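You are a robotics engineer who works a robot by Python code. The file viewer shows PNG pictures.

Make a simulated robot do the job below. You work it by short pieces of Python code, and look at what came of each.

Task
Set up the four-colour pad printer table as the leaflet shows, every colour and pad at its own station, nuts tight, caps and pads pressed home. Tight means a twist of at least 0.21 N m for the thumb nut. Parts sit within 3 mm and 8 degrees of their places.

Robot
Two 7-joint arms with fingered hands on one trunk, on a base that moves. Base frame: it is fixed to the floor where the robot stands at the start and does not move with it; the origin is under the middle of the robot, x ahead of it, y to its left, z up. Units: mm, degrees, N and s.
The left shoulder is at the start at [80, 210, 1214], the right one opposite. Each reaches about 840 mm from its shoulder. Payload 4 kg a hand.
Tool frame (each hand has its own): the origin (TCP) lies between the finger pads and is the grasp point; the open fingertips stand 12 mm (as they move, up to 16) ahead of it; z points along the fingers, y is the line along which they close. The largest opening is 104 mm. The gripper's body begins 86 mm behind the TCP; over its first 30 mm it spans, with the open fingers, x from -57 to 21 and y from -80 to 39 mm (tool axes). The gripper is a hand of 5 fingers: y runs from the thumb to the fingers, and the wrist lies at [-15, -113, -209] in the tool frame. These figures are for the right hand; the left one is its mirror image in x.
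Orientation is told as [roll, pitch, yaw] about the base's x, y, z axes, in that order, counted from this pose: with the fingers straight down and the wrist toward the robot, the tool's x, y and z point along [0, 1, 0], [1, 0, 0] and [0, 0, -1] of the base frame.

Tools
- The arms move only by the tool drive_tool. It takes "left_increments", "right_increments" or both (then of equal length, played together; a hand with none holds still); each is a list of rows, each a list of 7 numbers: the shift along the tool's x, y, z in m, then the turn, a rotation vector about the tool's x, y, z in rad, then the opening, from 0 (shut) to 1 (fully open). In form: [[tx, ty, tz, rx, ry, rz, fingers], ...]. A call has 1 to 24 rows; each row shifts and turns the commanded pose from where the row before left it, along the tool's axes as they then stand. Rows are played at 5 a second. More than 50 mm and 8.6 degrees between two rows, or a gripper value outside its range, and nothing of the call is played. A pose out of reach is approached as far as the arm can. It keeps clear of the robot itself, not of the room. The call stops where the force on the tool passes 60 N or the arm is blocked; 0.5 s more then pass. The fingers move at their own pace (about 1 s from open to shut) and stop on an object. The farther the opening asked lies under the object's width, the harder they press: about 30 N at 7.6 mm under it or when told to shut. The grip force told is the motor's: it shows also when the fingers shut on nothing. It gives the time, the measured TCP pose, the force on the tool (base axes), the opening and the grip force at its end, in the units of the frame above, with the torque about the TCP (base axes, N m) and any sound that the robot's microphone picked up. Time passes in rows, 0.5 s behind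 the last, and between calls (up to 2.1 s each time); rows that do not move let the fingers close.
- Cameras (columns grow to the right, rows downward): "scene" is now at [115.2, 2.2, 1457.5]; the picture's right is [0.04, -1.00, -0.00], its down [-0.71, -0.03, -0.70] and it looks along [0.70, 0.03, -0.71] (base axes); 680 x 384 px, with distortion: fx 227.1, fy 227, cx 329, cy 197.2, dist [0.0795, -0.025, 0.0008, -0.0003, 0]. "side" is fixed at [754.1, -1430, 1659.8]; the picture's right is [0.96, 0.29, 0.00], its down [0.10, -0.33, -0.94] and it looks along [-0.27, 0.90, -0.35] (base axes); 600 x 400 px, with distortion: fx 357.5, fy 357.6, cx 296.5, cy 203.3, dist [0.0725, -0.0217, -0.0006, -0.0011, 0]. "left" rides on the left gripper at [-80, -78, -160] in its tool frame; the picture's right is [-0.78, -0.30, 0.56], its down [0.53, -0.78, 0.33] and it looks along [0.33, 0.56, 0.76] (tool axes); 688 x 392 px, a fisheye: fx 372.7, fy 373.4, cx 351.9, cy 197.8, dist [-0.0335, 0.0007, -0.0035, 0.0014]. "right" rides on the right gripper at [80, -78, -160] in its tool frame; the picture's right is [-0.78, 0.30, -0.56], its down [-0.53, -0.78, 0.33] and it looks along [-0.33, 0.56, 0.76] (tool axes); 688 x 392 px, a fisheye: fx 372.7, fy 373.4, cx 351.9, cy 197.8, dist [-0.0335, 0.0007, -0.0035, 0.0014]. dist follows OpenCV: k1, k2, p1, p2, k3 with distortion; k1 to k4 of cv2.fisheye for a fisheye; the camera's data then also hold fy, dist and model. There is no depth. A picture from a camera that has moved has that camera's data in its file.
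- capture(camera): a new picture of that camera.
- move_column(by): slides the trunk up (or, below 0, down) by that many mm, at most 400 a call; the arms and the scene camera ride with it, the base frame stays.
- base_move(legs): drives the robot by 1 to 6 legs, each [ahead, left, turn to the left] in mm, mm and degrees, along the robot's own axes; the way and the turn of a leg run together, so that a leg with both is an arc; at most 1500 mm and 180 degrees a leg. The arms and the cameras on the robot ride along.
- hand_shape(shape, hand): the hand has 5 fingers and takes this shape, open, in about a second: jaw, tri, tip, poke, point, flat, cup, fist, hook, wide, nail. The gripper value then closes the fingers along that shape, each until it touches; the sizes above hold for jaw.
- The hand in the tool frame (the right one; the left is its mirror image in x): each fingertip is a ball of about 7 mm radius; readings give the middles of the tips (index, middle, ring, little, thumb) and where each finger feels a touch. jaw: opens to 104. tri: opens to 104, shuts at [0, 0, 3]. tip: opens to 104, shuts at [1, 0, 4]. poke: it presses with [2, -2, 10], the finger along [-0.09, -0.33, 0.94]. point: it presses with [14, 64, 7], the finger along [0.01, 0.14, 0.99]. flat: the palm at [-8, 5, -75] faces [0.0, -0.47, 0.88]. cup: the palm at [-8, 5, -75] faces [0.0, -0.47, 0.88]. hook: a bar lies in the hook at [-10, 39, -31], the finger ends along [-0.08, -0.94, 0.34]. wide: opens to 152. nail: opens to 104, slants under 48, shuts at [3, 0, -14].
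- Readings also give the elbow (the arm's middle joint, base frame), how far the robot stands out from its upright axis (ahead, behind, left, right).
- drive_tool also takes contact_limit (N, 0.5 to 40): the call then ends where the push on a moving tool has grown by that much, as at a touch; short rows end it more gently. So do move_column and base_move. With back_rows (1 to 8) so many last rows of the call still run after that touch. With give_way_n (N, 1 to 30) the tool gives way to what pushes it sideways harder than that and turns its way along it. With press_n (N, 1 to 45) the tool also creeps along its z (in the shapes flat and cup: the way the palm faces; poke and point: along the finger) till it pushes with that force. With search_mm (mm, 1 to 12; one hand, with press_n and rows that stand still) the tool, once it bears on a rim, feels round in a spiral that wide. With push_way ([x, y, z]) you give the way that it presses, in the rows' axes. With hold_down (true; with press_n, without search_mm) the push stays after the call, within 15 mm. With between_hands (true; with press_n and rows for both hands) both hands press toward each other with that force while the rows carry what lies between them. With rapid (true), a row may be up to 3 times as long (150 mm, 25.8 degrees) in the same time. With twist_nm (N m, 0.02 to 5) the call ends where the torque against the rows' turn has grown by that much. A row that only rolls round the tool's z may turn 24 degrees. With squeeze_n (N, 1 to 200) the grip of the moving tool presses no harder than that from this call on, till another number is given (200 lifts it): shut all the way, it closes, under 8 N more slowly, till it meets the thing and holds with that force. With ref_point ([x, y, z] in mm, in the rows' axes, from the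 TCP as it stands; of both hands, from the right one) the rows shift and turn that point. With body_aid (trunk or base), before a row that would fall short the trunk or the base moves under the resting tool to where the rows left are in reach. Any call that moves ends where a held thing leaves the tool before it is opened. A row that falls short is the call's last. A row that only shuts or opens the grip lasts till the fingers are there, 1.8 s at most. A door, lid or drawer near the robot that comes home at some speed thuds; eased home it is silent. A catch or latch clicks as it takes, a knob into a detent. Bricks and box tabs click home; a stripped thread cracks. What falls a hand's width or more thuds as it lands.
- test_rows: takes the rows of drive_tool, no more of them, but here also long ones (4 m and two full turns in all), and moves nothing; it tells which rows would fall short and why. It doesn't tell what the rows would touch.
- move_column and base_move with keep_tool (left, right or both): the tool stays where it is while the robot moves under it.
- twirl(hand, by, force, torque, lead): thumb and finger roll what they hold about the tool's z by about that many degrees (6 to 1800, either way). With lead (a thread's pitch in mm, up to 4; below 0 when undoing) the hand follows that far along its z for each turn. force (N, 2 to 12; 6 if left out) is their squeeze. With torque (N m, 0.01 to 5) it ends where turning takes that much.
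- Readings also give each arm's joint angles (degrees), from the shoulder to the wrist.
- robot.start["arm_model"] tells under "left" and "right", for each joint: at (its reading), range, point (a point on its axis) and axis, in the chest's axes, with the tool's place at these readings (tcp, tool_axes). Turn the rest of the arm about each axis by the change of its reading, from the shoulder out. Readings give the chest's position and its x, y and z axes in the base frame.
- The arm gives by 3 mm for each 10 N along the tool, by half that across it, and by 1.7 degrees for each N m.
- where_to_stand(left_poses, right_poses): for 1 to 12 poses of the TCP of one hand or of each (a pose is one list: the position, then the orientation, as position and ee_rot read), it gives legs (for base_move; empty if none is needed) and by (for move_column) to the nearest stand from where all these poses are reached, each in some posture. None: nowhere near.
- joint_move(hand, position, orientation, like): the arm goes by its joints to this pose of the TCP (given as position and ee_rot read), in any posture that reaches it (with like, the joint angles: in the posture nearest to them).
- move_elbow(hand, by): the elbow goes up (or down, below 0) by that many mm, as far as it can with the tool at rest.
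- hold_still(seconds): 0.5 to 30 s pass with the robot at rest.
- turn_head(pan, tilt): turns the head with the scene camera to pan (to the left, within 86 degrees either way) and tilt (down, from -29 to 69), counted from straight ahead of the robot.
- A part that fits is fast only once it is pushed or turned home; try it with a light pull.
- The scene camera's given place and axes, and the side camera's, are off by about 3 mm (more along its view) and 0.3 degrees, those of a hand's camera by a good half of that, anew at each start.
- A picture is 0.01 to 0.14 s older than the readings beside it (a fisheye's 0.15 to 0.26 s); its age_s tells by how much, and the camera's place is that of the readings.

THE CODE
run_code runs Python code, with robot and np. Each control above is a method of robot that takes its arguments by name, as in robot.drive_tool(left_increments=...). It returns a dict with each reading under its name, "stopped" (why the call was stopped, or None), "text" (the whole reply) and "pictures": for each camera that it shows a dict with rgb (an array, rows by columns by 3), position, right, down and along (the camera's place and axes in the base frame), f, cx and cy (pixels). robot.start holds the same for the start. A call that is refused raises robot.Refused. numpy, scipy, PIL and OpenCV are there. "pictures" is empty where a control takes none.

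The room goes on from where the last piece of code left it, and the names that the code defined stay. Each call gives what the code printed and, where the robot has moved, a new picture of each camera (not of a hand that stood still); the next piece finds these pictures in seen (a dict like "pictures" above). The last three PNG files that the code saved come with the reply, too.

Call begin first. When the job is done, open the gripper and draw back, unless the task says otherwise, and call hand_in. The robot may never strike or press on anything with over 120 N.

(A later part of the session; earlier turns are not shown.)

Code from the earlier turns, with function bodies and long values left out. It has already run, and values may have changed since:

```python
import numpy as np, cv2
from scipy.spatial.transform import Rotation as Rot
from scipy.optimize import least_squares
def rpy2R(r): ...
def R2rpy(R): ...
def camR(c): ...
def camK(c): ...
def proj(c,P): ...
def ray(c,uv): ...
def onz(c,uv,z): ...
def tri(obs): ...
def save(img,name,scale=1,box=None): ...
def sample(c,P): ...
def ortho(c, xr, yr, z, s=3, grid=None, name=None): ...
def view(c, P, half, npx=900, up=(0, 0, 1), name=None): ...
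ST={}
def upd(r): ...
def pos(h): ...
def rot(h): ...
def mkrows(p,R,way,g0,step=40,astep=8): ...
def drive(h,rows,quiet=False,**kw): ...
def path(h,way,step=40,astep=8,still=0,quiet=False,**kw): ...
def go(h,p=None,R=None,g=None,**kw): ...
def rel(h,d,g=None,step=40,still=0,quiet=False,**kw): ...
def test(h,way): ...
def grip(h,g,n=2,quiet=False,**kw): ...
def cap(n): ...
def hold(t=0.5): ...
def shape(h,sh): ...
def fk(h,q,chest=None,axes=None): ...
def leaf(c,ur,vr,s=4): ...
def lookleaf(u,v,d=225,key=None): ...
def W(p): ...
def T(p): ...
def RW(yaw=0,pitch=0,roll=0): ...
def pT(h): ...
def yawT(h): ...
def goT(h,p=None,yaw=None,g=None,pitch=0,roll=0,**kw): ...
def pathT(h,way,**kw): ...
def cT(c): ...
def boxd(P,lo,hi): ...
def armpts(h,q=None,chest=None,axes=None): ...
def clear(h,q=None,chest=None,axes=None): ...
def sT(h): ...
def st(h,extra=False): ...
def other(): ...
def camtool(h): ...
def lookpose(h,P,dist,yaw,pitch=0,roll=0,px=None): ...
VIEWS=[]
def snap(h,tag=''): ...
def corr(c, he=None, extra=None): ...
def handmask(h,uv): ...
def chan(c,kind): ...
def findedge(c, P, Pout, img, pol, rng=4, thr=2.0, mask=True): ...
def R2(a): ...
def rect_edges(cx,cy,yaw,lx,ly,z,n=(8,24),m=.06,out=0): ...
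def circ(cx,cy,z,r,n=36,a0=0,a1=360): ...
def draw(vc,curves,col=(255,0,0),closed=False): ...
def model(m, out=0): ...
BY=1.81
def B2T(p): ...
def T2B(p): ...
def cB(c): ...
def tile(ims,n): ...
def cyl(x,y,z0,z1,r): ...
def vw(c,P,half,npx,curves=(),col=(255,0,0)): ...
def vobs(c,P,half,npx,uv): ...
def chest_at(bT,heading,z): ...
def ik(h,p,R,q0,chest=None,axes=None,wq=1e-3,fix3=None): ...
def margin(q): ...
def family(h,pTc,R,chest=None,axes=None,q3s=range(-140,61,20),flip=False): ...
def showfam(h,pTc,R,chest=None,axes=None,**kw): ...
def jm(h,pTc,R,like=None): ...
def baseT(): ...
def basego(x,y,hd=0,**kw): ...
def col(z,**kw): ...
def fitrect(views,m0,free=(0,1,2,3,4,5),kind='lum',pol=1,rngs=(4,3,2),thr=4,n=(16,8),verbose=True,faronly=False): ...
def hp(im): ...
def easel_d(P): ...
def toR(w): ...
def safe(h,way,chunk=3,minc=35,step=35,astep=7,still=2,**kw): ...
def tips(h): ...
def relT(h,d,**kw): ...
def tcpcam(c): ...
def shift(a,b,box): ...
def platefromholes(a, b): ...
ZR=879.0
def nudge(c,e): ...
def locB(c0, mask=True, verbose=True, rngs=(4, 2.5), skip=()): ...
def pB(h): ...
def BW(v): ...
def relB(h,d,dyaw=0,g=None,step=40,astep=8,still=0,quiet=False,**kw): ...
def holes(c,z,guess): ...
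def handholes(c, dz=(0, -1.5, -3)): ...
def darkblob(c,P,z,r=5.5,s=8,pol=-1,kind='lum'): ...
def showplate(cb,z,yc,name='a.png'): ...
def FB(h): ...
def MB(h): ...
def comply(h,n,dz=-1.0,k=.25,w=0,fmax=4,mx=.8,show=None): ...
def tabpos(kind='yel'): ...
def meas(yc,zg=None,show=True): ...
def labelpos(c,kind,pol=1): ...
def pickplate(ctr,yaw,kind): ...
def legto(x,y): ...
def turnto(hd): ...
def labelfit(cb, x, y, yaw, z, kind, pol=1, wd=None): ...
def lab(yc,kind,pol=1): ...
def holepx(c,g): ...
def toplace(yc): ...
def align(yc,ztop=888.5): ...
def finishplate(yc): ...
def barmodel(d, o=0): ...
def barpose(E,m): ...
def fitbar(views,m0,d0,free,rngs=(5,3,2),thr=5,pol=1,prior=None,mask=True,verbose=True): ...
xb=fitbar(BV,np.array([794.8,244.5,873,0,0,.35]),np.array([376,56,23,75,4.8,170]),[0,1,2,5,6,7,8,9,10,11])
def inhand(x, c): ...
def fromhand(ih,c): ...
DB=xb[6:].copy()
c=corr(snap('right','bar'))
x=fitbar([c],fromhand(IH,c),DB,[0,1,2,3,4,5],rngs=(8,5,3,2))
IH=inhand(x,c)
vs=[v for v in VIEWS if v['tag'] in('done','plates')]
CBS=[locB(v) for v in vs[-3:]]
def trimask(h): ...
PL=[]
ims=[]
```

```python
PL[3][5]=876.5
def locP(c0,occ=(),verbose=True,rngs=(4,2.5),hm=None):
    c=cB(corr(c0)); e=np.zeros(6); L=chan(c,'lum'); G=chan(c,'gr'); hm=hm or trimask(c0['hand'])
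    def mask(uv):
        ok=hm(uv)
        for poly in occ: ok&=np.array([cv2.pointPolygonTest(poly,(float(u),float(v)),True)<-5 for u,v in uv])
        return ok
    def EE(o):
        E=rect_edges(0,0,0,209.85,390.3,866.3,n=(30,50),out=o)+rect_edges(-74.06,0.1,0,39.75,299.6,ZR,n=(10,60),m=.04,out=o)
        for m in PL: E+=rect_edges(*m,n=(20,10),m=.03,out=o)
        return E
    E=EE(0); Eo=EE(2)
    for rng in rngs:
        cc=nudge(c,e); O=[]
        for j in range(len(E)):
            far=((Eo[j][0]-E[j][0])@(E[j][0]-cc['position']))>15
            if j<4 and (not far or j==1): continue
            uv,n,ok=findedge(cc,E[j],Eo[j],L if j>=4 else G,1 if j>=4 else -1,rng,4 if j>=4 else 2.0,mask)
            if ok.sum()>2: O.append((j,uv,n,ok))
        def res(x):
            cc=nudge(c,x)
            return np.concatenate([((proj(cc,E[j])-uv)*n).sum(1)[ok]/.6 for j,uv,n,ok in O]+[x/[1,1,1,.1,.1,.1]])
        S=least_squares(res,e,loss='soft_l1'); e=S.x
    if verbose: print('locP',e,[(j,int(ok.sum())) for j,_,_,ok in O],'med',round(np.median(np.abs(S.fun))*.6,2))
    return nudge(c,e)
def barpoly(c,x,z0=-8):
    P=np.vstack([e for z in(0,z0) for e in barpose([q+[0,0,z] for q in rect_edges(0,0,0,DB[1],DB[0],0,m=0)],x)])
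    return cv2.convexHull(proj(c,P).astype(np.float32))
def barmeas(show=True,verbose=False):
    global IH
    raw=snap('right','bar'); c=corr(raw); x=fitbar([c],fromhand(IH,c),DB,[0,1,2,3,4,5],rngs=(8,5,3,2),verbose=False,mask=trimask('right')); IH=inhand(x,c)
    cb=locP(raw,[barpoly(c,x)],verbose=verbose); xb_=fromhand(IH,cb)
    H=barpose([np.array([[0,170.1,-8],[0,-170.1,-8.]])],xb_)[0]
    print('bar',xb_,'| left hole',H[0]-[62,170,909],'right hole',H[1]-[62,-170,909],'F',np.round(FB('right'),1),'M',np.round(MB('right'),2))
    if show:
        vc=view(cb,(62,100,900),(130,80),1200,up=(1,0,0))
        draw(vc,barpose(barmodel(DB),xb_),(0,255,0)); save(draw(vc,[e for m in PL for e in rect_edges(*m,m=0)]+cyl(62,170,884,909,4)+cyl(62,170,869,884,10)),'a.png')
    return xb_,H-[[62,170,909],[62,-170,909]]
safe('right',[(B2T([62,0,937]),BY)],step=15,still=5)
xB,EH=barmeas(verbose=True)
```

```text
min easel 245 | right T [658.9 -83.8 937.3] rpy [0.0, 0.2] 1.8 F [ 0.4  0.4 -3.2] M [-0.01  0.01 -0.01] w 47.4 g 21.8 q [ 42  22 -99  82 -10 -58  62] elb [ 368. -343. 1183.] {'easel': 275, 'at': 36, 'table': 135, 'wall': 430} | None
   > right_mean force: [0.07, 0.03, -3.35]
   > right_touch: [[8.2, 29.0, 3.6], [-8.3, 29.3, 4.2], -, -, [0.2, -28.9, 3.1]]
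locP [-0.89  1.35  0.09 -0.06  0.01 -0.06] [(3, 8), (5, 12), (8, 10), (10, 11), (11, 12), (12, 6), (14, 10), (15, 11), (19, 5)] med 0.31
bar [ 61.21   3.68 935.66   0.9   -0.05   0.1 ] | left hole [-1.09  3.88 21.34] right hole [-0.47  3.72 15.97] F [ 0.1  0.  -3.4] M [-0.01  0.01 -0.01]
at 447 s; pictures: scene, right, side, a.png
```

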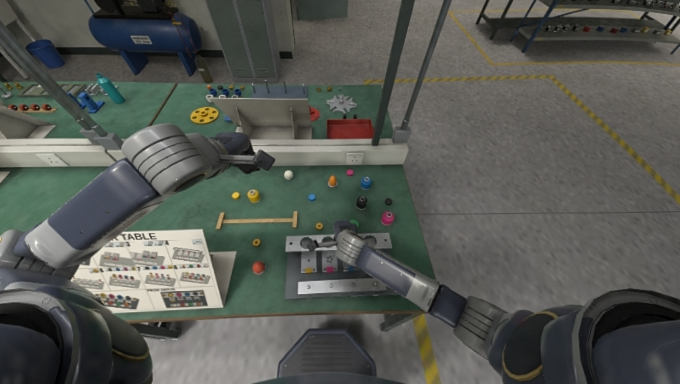

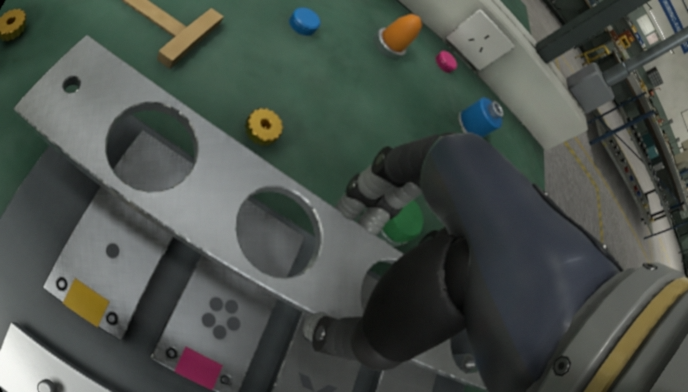

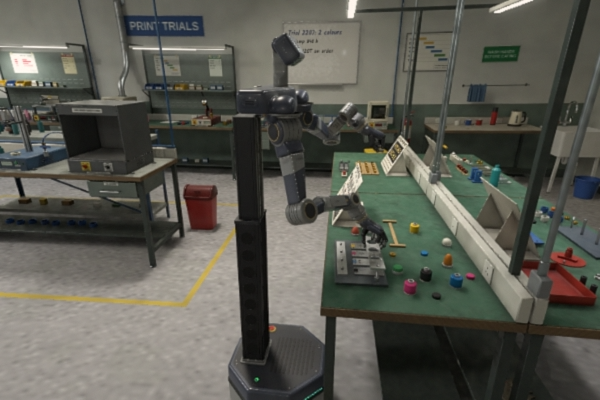

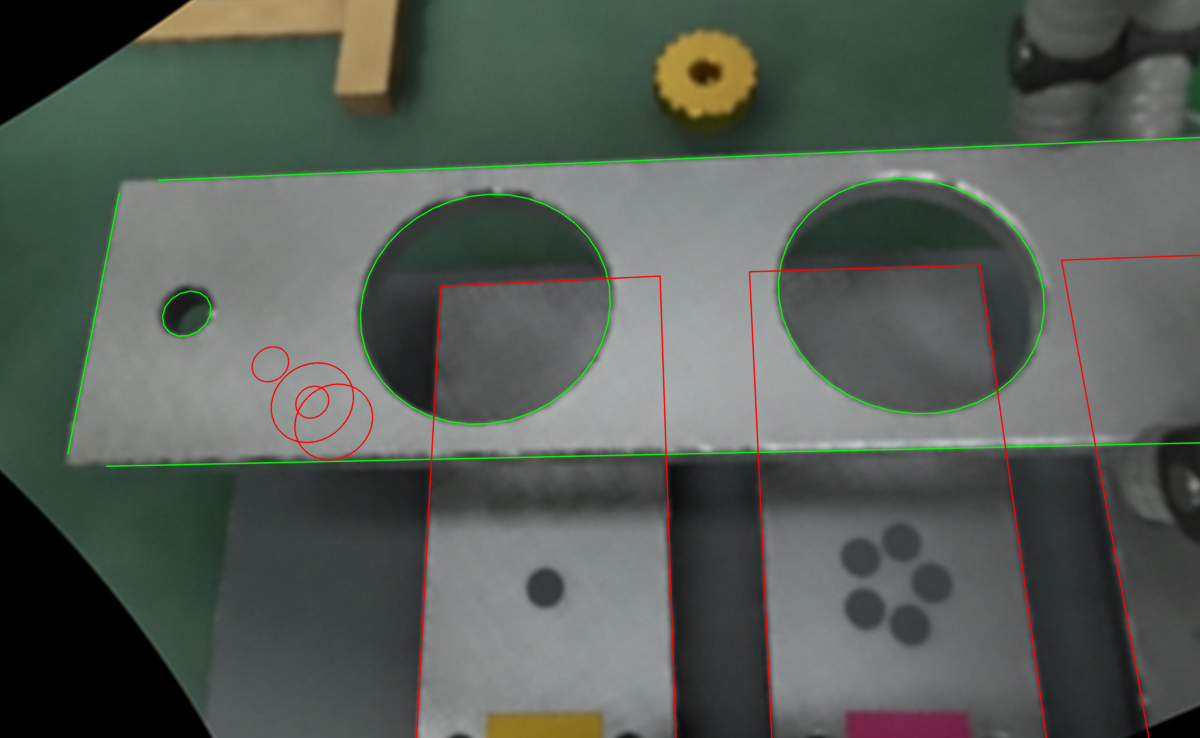

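```python
def moveB(h,d,rv=(0,0,0),about=None,g=None,step=6,still=4,quiet=True,**kw):
    # turn by rv (deg, base-plate axes) about a point (base-plate frame), then shift by d
    Rr=Rot.from_rotvec(np.radians(BW(rv))).as_matrix(); p=pos(h)
    a=p if about is None else W(B2T(about))
    return path(h,[(a+Rr@(p-a)+BW(d),Rr@rot(h),g)],step=step,astep=2,still=still,quiet=quiet,**kw)
def barstep(zl,roll,gain=.9,**kw):
    global xB,EH
    moveB('right',np.r_[-EH[0,:2]*gain,zl-EH[0,2]],(0 if roll is None else roll-xB[3],0,-xB[5]*gain),about=EH[0]+[62,170,909],**kw)
    xB,EH=barmeas()
barstep(8,-1.3)
barstep(3,-1.3)
barstep(2,None,.7)
barstep(2,None,.7)
```

```text
bar [ 62.16  -0.06 928.52  -1.29  -0.13   0.  ] | left hole [ 0.18 -0.18  7.68] right hole [ 0.18 -0.29 15.36] F [-0.1 -0.2 -3.4] M [ 0.03 -0.01 -0.02]
bar [ 61.8    0.75 922.55  -1.3   -0.15   0.05] | left hole [-0.33  0.63  1.68] right hole [-0.03  0.52  9.42] F [-0.1 -0.1 -3.3] M [ 0.    0.01 -0.03]
bar [ 62.06   0.37 922.9   -1.23  -0.15   0.08] | left hole [-0.14  0.26  2.24] right hole [0.29 0.14 9.56] F [ 0.  -0.1 -3.2] M [-0.02 -0.02  0.  ]
bar [ 62.     0.45 923.03  -1.22  -0.12   0.04] | left hole [-0.09  0.34  2.42] right hole [0.13 0.22 9.64] F [-0.2 -0.1 -3.1] M [-0.02 -0.04  0.01]
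at 452 s; pictures: scene, right, side, a.png
```

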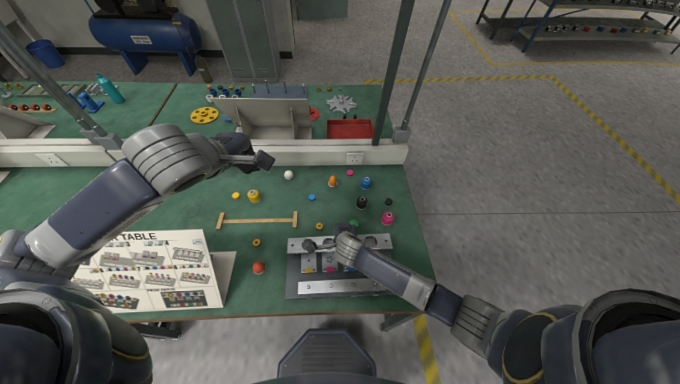

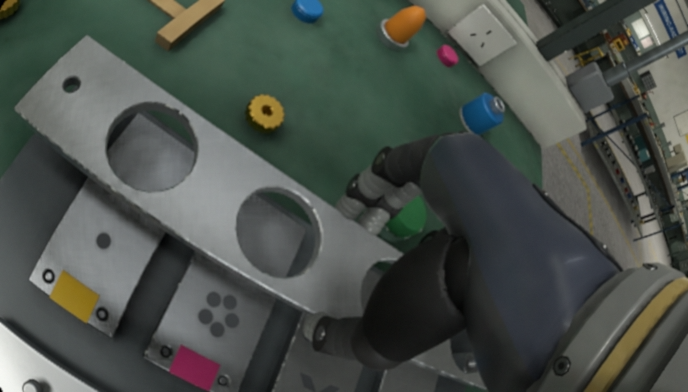

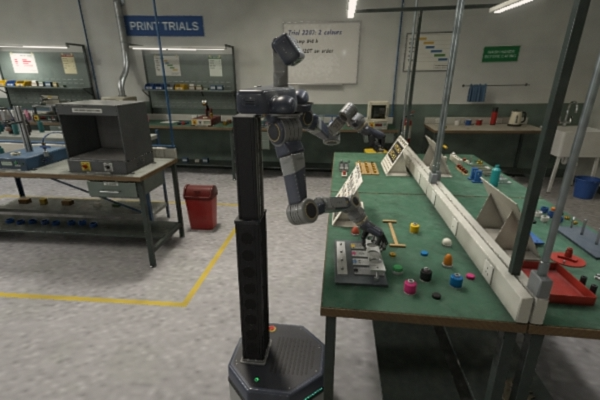

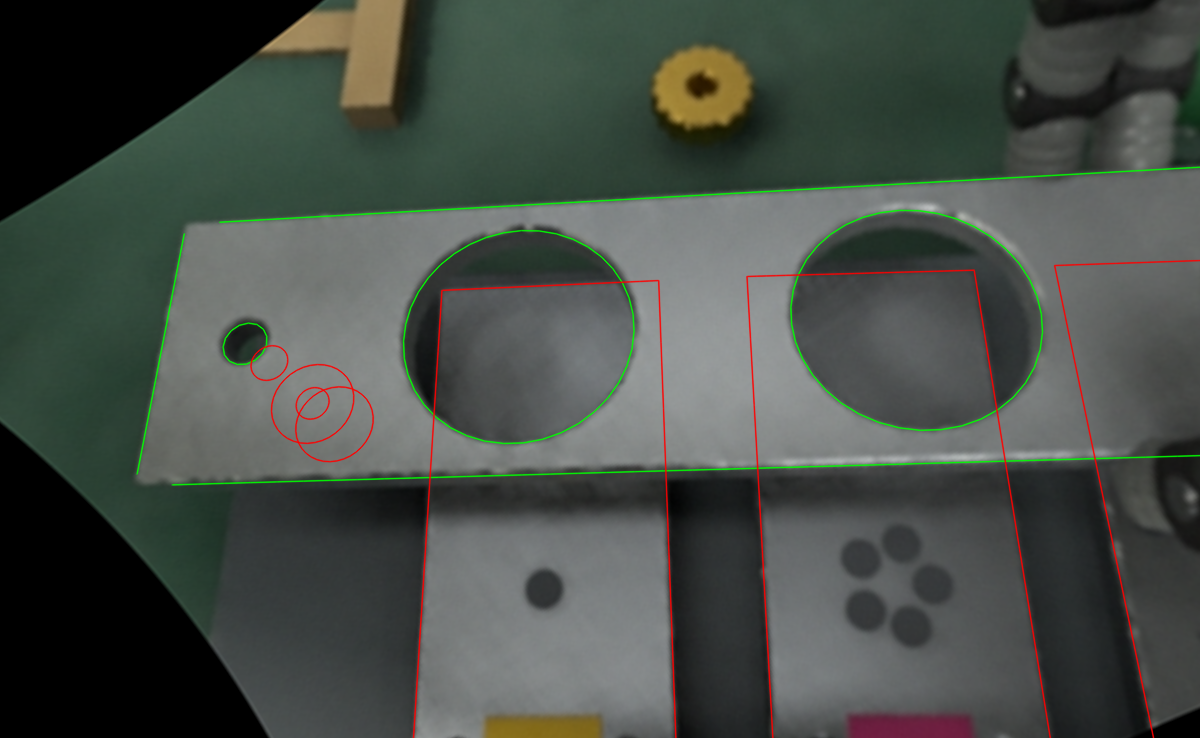

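```python
for i in range(5):
    z0=EH[0,2]; r0=xB[3]
    barstep(z0-1.8,None,.6)
    if abs(xB[3]-r0)>.3 or FB('right')[2]>-2 or np.abs(FB('right')[:2]).max()>2: print('touch'); break
```

```text
bar [ 62.35  -0.34 921.25  -1.19  -0.14   0.02] | left hole [ 0.33 -0.44  0.73] right hole [ 0.42 -0.57  7.77] F [ 0.1 -0.1 -3. ] M [-0.03  0.02 -0.02]
bar [ 61.89  -0.24 920.15  -1.19  -0.13  -0.01] | left hole [-0.04 -0.34 -0.36] right hole [-0.14 -0.47  6.68] F [ 0.1 -0.  -3.1] M [-0.02 -0.02  0.02]
bar [ 62.1    0.3  917.58  -1.15  -0.31   0.03] | left hole [ 0.09  0.21 -2.83] right hole [0.2  0.07 3.98] F [ 0.1 -0.2 -3.3] M [-0.01  0.04  0.02]
bar [ 62.27  -0.08 915.73  -1.07  -0.34   0.02] | left hole [ 0.27 -0.16 -4.44] right hole [ 0.36 -0.3   1.9 ] F [ 0.  -0.1 -3. ] M [ 0.02  0.01 -0.03]
bar [ 61.64   0.63 913.8   -1.18  -0.26   0.06] | left hole [-0.47  0.53 -6.69] right hole [-0.17  0.4   0.3 ] F [ 0.1  0.  -3.2] M [ 0.    0.01 -0.01]
at 457 s; pictures: scene, right, side, a.png
```

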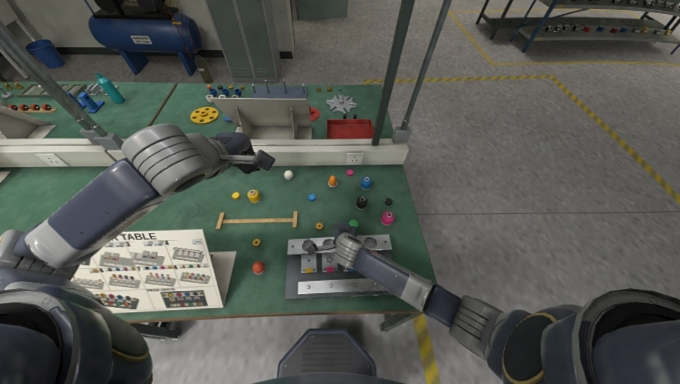

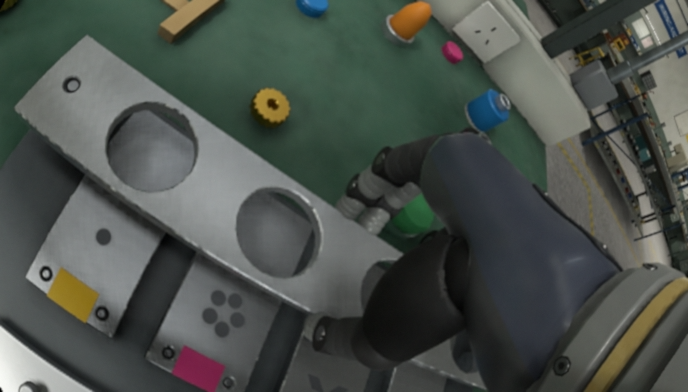

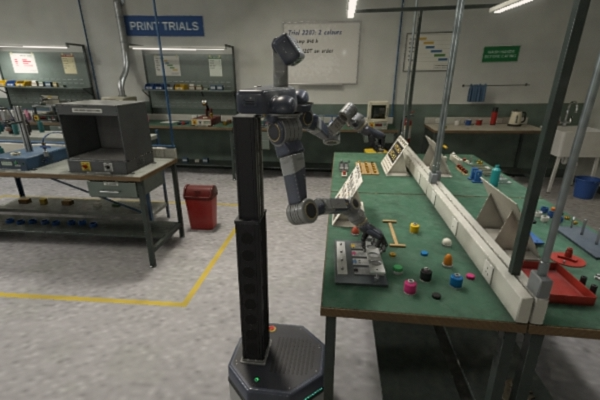

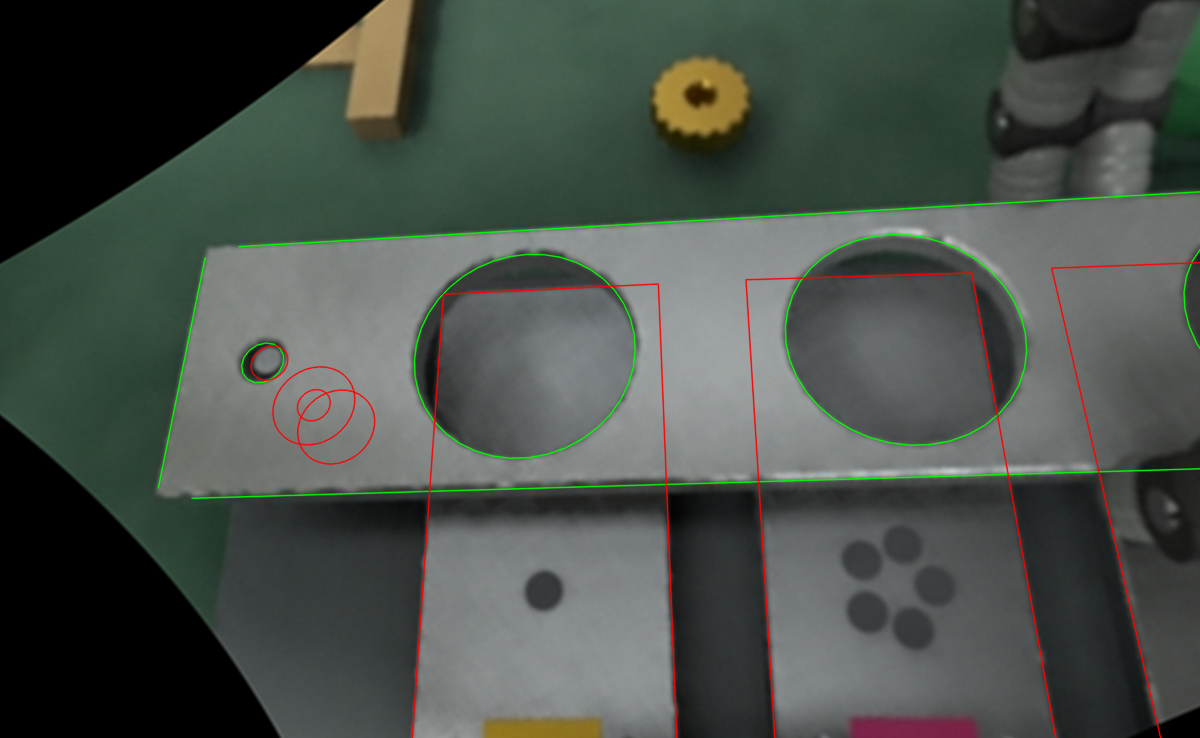

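```python
for i in range(5):
    z0=EH[0,2]; r0=xB[3]; rt=min(r0+.3,0)
    barstep(z0-.7,rt,.6)
    if abs(xB[3]-rt)>.3 or FB('right')[2]>-2 or np.abs(FB('right')[:2]).max()>2: print('touch'); break
```

```text
bar [ 60.94   0.14 912.75  -4.32  -0.34  -0.46] | left hole [  0.43  -0.85 -17.03] right hole [-2.47 -0.07  8.58] F [ 0.   0.5 -2.8] M [ 0.01  0.02 -0.04]
touch
at 459 s; pictures: scene, side, a.png
```

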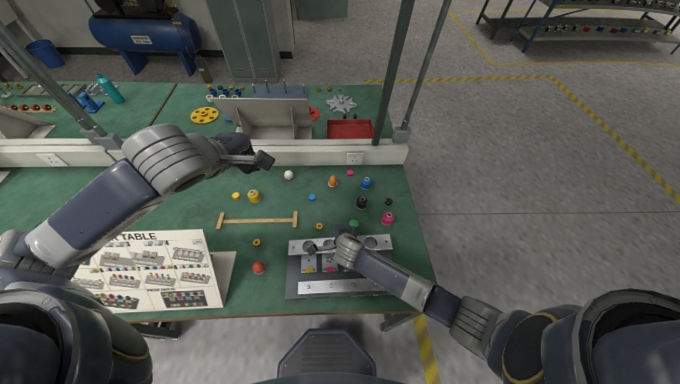

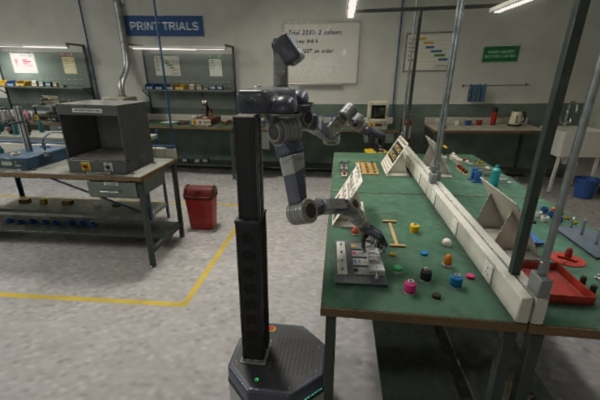

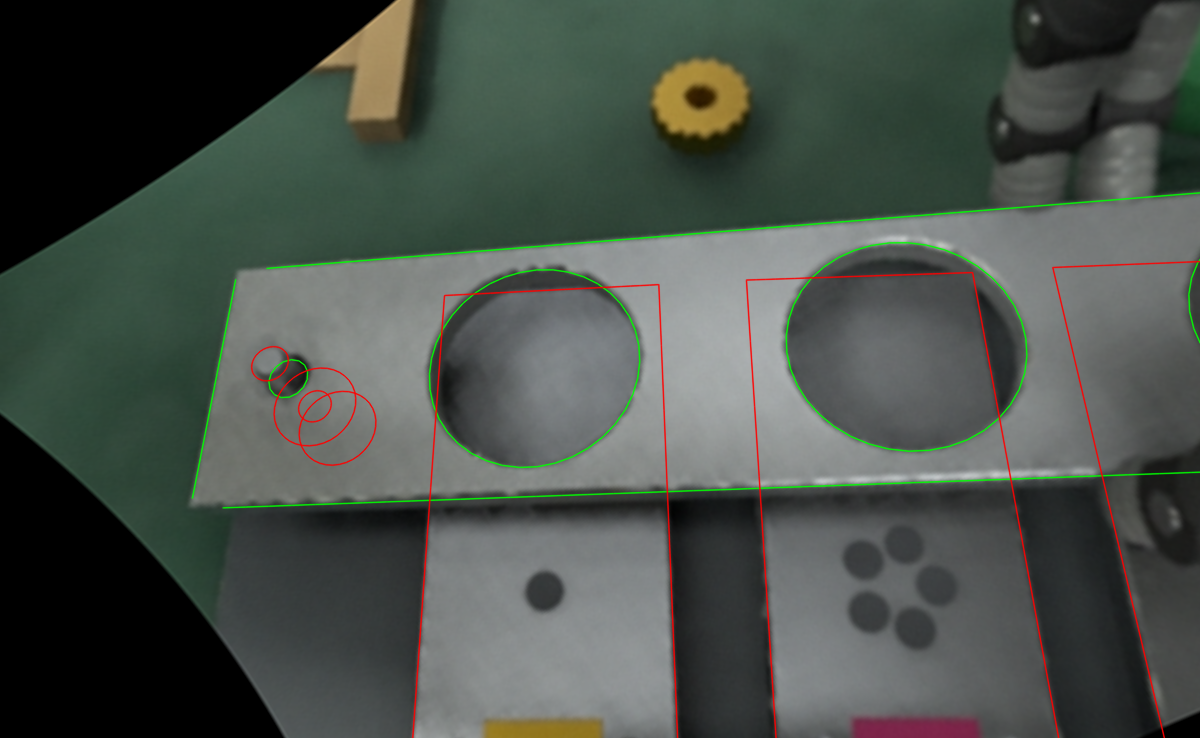

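```python
sT('right'); tips('right')
hold(1); sT('right'); tips('right')
xB,EH=barmeas()
```

```text
right T [660.  -87.6 914.1] rpy [-2.1, 0.0] 1.9 F [ 0.6  1.1 -4.2] M [ 0.01  0.02 -0.04] w 47.6 g 22.1 q [ 39  22 -97  77 -13 -56  64] elb [ 368. -334. 1181.] {'easel': 272, 'at': 36, 'table': 113, 'wall': 426} | None
   > right_mean force: [-0.06, 0.51, -2.84]
   > right_touch: [[9.3, 30.4, 4.1], [-8.6, 28.2, 3.8], -, -, [0.8, -29.4, 3.3]]
[[8.3, 32.9, 4.1], [-8.8, 32.8, 3.9], [-25.0, -5.7, -64.9], [-37.1, -6.7, -70.7], [1.0, -34.1, 2.1]]
right T [660.1 -87.6 914.2] rpy [-2.1, 0.0] 1.9 F [ 0.2  0.5 -3.4] M [-0.    0.03 -0.02] w 47.6 g 21.2 q [ 39  22 -97  77 -13 -56  64] elb [ 368. -334. 1181.] {'easel': 272, 'at': 36, 'table': 112, 'wall': 426} | None
   > right_mean force: [0.07, 0.65, -3.43]
   > right_touch: [[8.0, 29.6, 4.6], [-9.0, 28.2, 4.2], -, -, [0.3, -29.4, 2.5]]
[[8.3, 32.9, 4.1], [-8.8, 32.8, 3.9], [-25.0, -5.7, -64.9], [-37.1, -6.7, -70.7], [0.2, -33.3, 2.7]]
bar [ 60.94   0.08 912.63  -4.28  -0.34  -0.48] | left hole [  0.48  -0.89 -17.04] right hole [-2.51 -0.13  8.35] F [ 0.2  0.6 -3.4] M [-0.    0.03 -0.02]
at 460 s; pictures: scene, side, a.png
```

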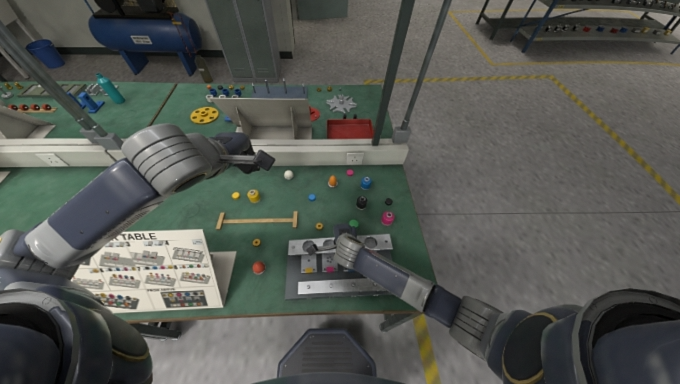

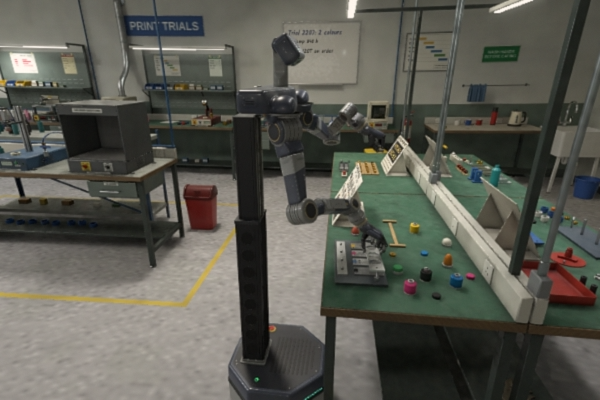

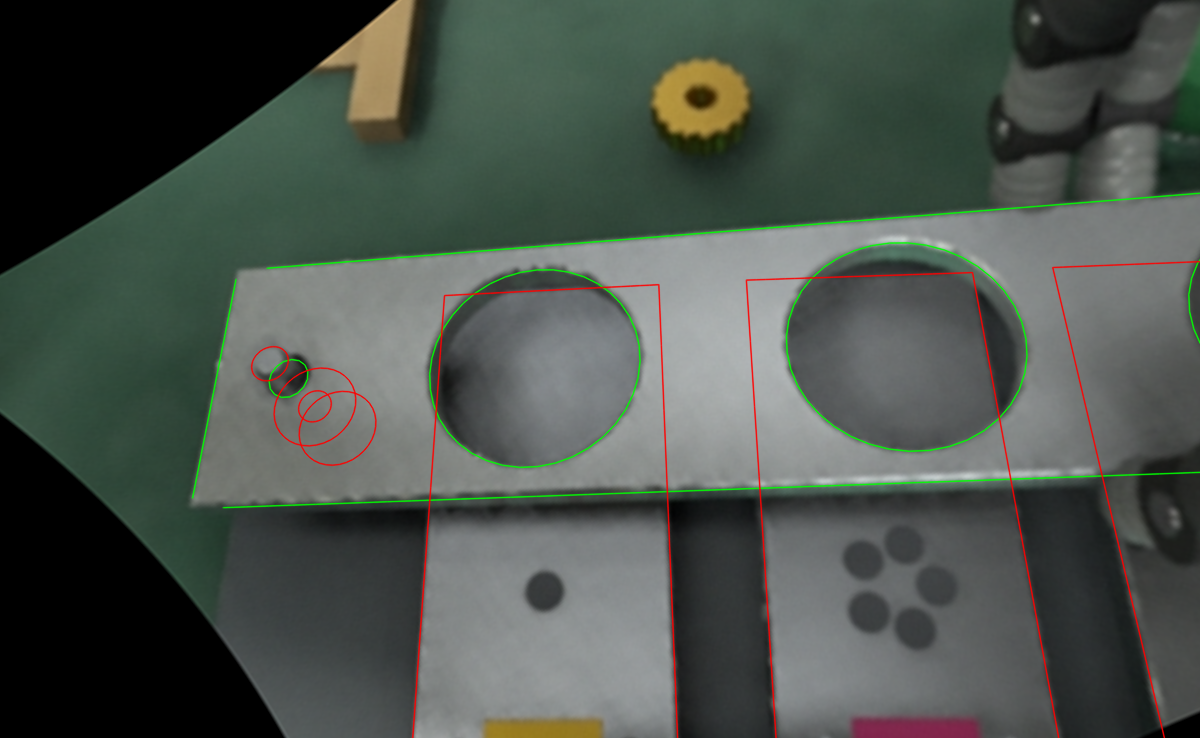

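```python
def pivstep(zr,gain=.8,dzl=0):
    global xB,EH
    droll=np.degrees((EH[1,2]-zr+dzl)/340); dyaw=np.degrees(-(EH[1,0]-EH[0,0]*(1-.5))/340)*gain
    moveB('right',np.r_[-EH[0,0]*.5*gain,-(EH[0,1]+EH[1,1])/2*gain*.7,dzl],(droll,0,dyaw),about=EH[0]+[62,170,909])
    xB,EH=barmeas()
pivstep(4); pivstep(2); pivstep(2)
```

```text
bar [ 62.21  -0.18 910.02  -3.4   -0.25   0.09] | left hole [  0.03  -0.86 -17.06] right hole [ 0.45 -0.46  3.14] F [-0.   0.9 -3.3] M [-0.02 -0.01 -0.03]
bar [ 62.17  -0.18 910.03  -3.41  -0.2    0.09] | left hole [ -0.02  -0.86 -17.08] right hole [ 0.42 -0.45  3.17] F [ 0.   0.6 -3.2] M [-0.01 -0.03 -0.01]
bar [ 62.4   -0.27 908.97  -3.1   -0.1    0.09] | left hole [  0.15  -0.85 -17.21] right hole [ 0.67 -0.55  1.17] F [ 0.1  0.8 -3.5] M [-0.01  0.    0.02]
at 463 s; pictures: scene, right, side, a.png
```

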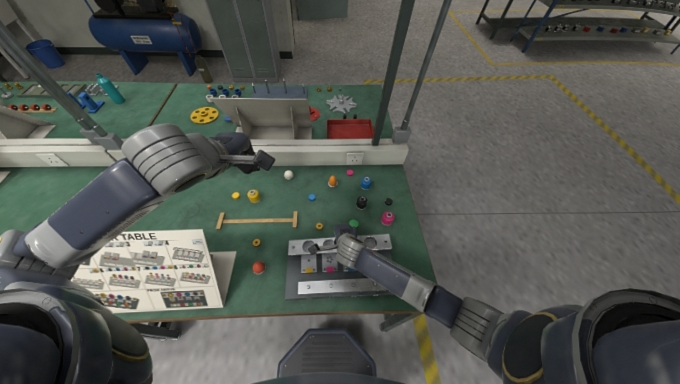

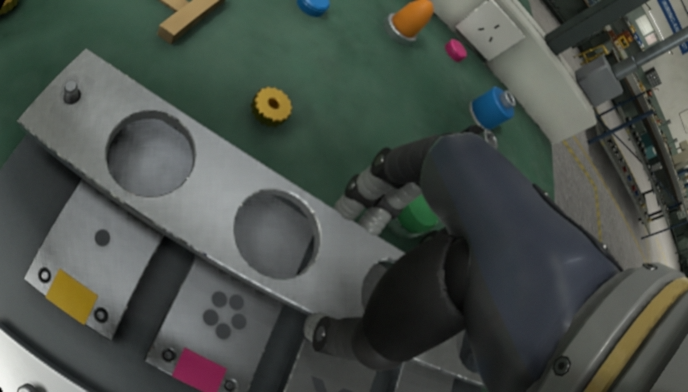

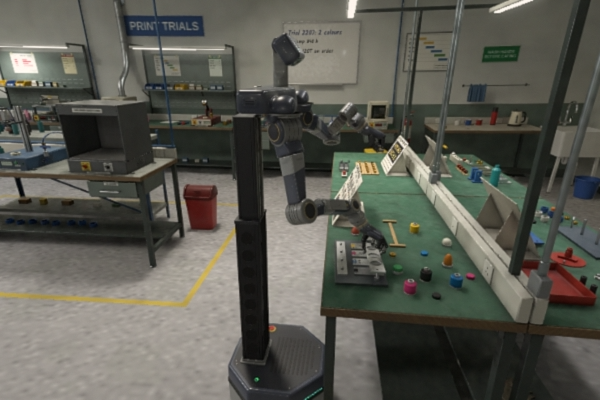

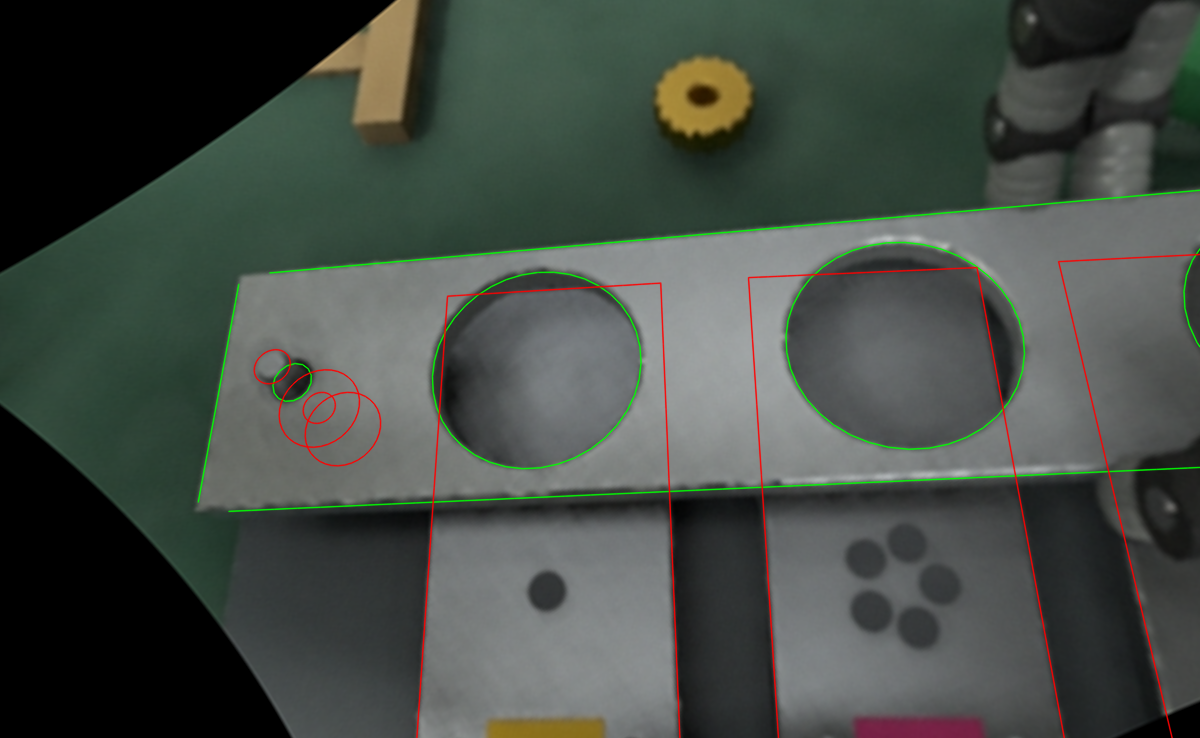

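```python
moveB('right',(-.2,.6,0)); xB,EH=barmeas()
for i in range(5):
    zt=EH[1,2]-1.8; zl=EH[0,2]
    pivstep(zt,.6)
    if abs(EH[0,2]-zl)>1.5 or FB('right')[2]>-2 or np.abs(FB('right')[:2]).max()>2: print('touch'); break
```

```text
bar [ 61.79  -0.23 909.14  -3.07  -0.28   0.08] | left hole [ -0.37  -0.8  -16.96] right hole [ 0.02 -0.51  1.26] F [ 0.1  0.7 -3.3] M [ 0.03 -0.01 -0.03]
bar [ 62.25   0.23 908.57  -2.21  -0.24   0.38] | left hole [ -0.82  -0.11 -14.99] right hole [ 1.38 -0.05 -1.86] F [ 0.2  0.3 -3.1] M [ 0.    0.   -0.05]
touch
at 465 s; pictures: scene, side, a.png
```

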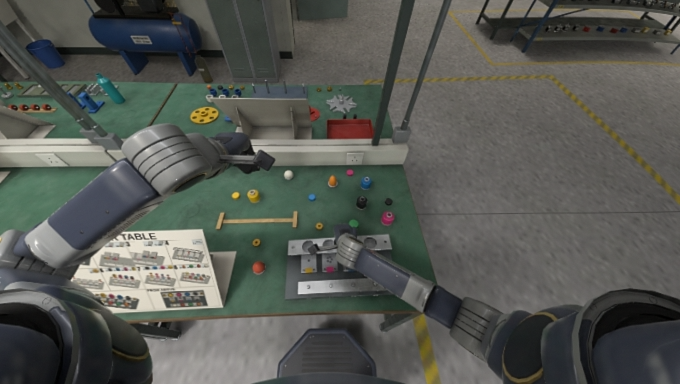

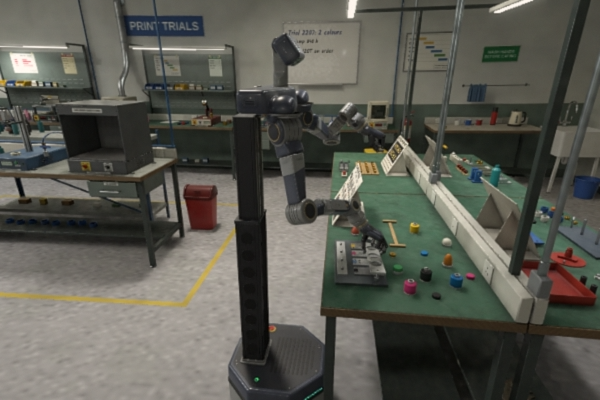

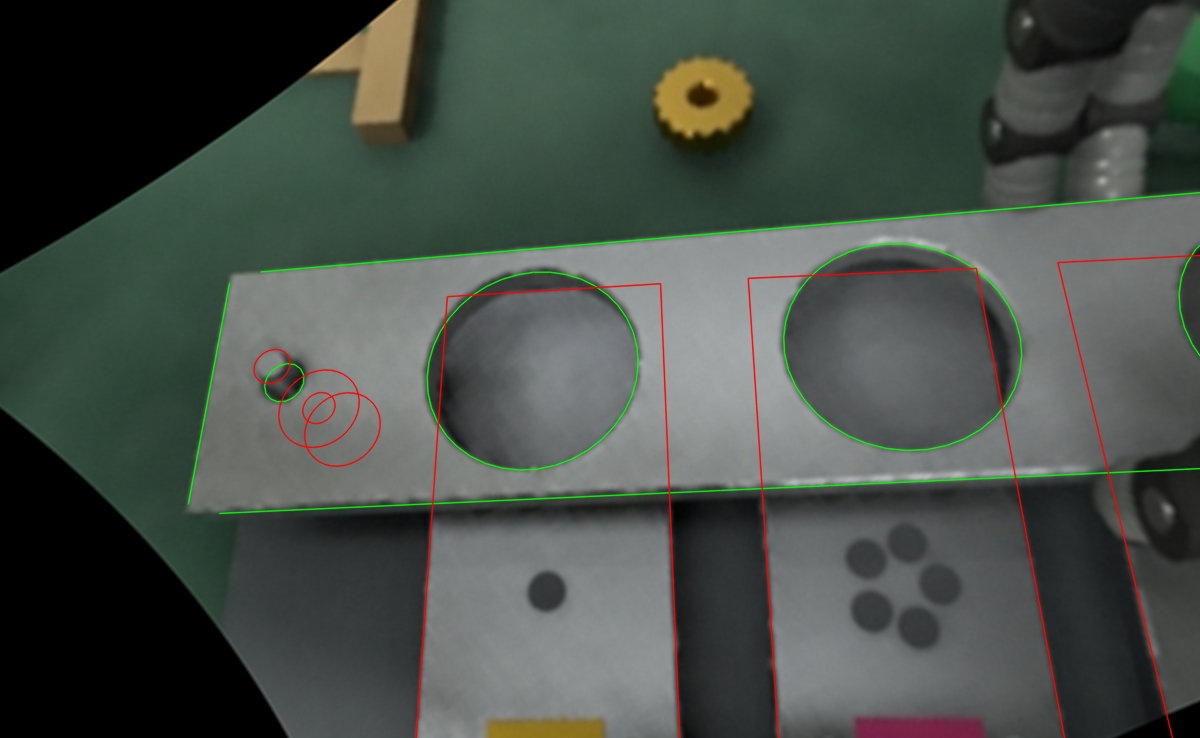

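```python
moveB('right',(-.2,0,0),(0,0,-.3)); xB,EH=barmeas()
for i in range(4):
    zt=EH[1,2]-2; zl=EH[0,2]
    pivstep(zt,.5)
    if EH[0,2]-zl<-1.5 or FB('right')[2]>-2 or np.abs(FB('right')[:2]).max()>2: print('touch'); break
```

```text
bar [ 61.48   0.06 907.99  -2.07  -0.21   0.1 ] | left hole [ -0.77  -0.24 -15.15] right hole [-0.2  -0.22 -2.85] F [ 0.1  0.  -2.9] M [ 0.01 -0.   -0.04]
bar [ 61.18   0.34 906.73  -1.66  -0.4    0.02] | left hole [ -0.78   0.14 -15.18] right hole [-0.75  0.08 -5.34] F [ 0.8 -0.  -2.9] M [0.   0.   0.04]
bar [ 62.35   0.8  905.33  -0.38  -0.3   -0.11] | left hole [  0.73   0.85 -12.81] right hole [  0.07   0.65 -10.54] F [-0.  -0.2 -3.2] M [ 0.03 -0.04  0.  ]
bar [ 61.83   0.72 905.09  -0.31  -0.17  -0.04] | left hole [ -0.03   0.78 -12.83] right hole [ -0.27   0.58 -10.99] F [-0.3 -0.  -3.3] M [ 0.02 -0.    0.02]
bar [ 62.68   0.24 904.43   0.17  -0.36  -0.09] | left hole [  0.99   0.37 -12.06] right hole [  0.47   0.17 -13.07] F [-0.2 -0.2 -3.4] M [ 0.01 -0.03 -0.02]
at 471 s; pictures: scene, right, side, a.png
```

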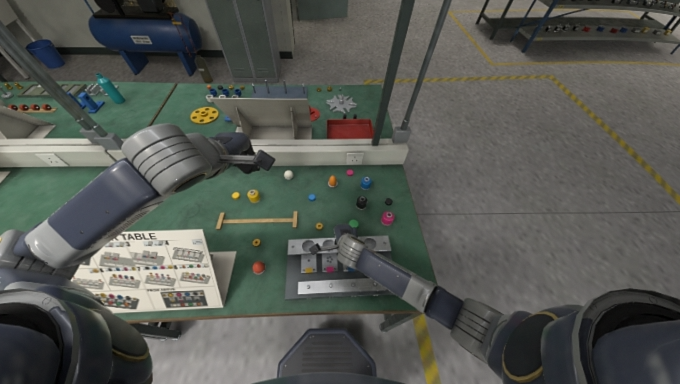

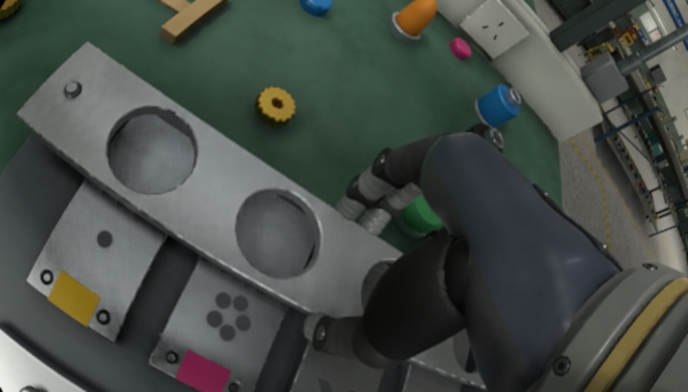

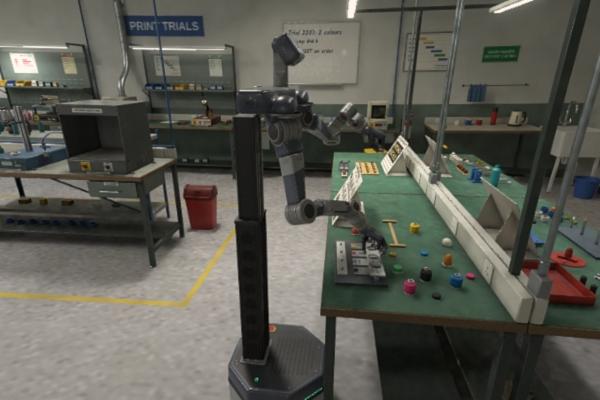

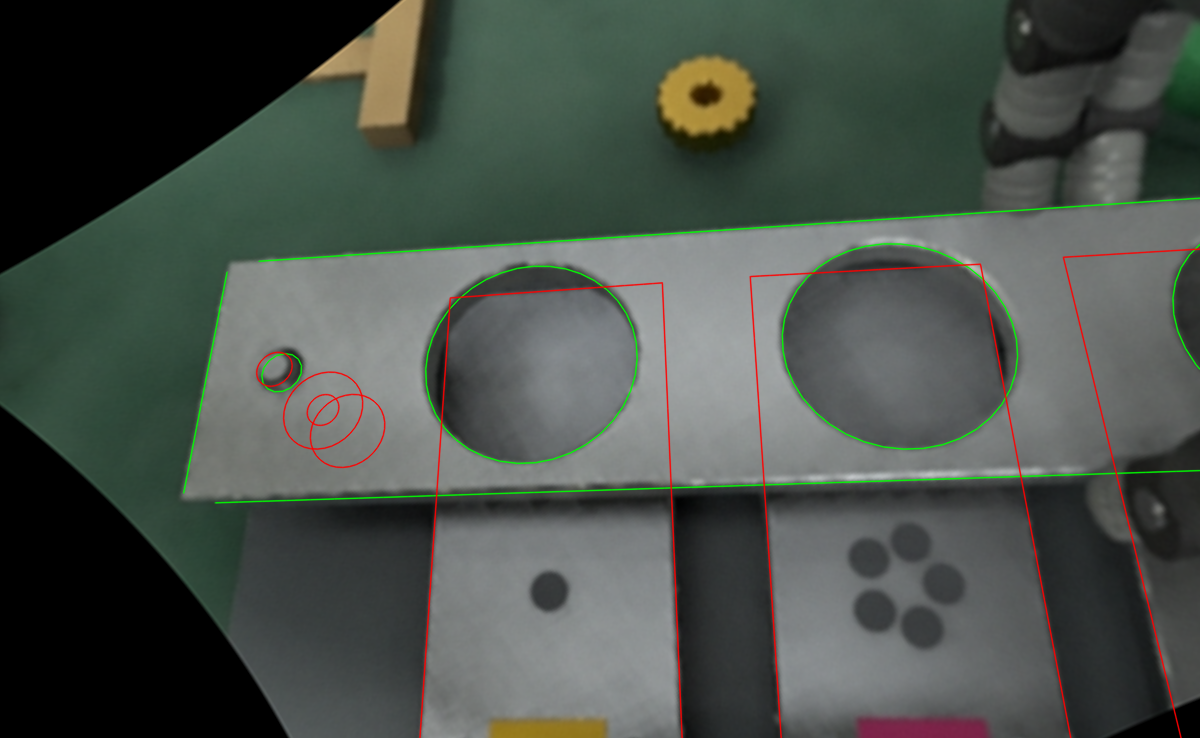

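```python
for i in range(14):
    F=FB('right')
    if F[2]>0.3: break
    d=np.clip(-(xB[:2]-[62,0.2])*.4+.2*F[:2],-.6,.6)
    moveB('right',(d[0],d[1],-2 if xB[2]>895 else -1)); xB,EH=barmeas()
sT('right')
```

```text
bar [ 61.82  -0.1  902.04   0.3   -0.11   0.2 ] | left hole [ -0.77   0.04 -14.08] right hole [  0.44  -0.15 -15.84] F [-0.1 -0.  -3.4] M [ 0.02 -0.02 -0.01]
bar [ 62.26  -0.38 899.47   0.26  -0.08   0.17] | left hole [ -0.22  -0.25 -16.75] right hole [  0.76  -0.44 -18.32] F [-0.1  0.1 -3.1] M [-0.   -0.01 -0.01]
bar [ 61.69  -0.1  897.48   0.58   0.01   0.2 ] | left hole [ -0.9    0.07 -17.81] right hole [  0.28  -0.11 -21.22] F [ 0.1  0.1 -3.4] M [-0.03  0.02  0.03]
bar [ 62.1    0.52 895.62   0.34  -0.1    0.24] | left hole [ -0.6    0.66 -20.37] right hole [  0.83   0.47 -22.39] F [-0.   0.5 -3.5] M [-0.02  0.01  0.02]
bar [ 61.72   0.56 893.85   0.38  -0.1    0.21] | left hole [ -0.9    0.7  -22.01] right hole [  0.37   0.51 -24.3 ] F [-0.1  0.1 -3.3] M [-0.01 -0.01 -0.01]
bar [ 61.62   0.76 892.53  -0.05  -0.2    0.17] | left hole [ -0.87   0.85 -24.63] right hole [  0.17   0.65 -24.32] F [-0.1  0.1 -3.1] M [-0.01 -0.02 -0.04]
bar [ 61.93  -0.07 892.38   0.12  -0.39   0.25] | left hole [ -0.76   0.04 -24.26] right hole [  0.72  -0.16 -24.97] F [0.1 0.9 0.2] M [ 0.02 -0.06  0.02]
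bar [ 62.1   -0.05 892.54   0.05  -0.44   0.15] | left hole [ -0.28   0.06 -24.3 ] right hole [  0.59  -0.14 -24.62] F [-1.4 -0.4  2. ] M [ 0.   -0.03  0.  ]
right T [660.6 -86.3 894. ] rpy [0.6, 0.2] 1.7 F [-1.2 -0.5  1.4] M [ 0.   -0.03  0.  ] w 47.3 g 21.9 q [ 40  21 -96  73 -13 -50  65] elb [ 364. -334. 1179.] {'easel': 277, 'at': 36, 'table': 92, 'wall': 422} | None
   > right_mean force: [-1.29, -0.71, 1.98]
   > right_touch: [[7.9, 29.0, 4.1], [-9.0, 29.1, 4.3], -, -, [-0.9, -28.7, 3.5]]
at 479 s; pictures: scene, right, side, a.png
```

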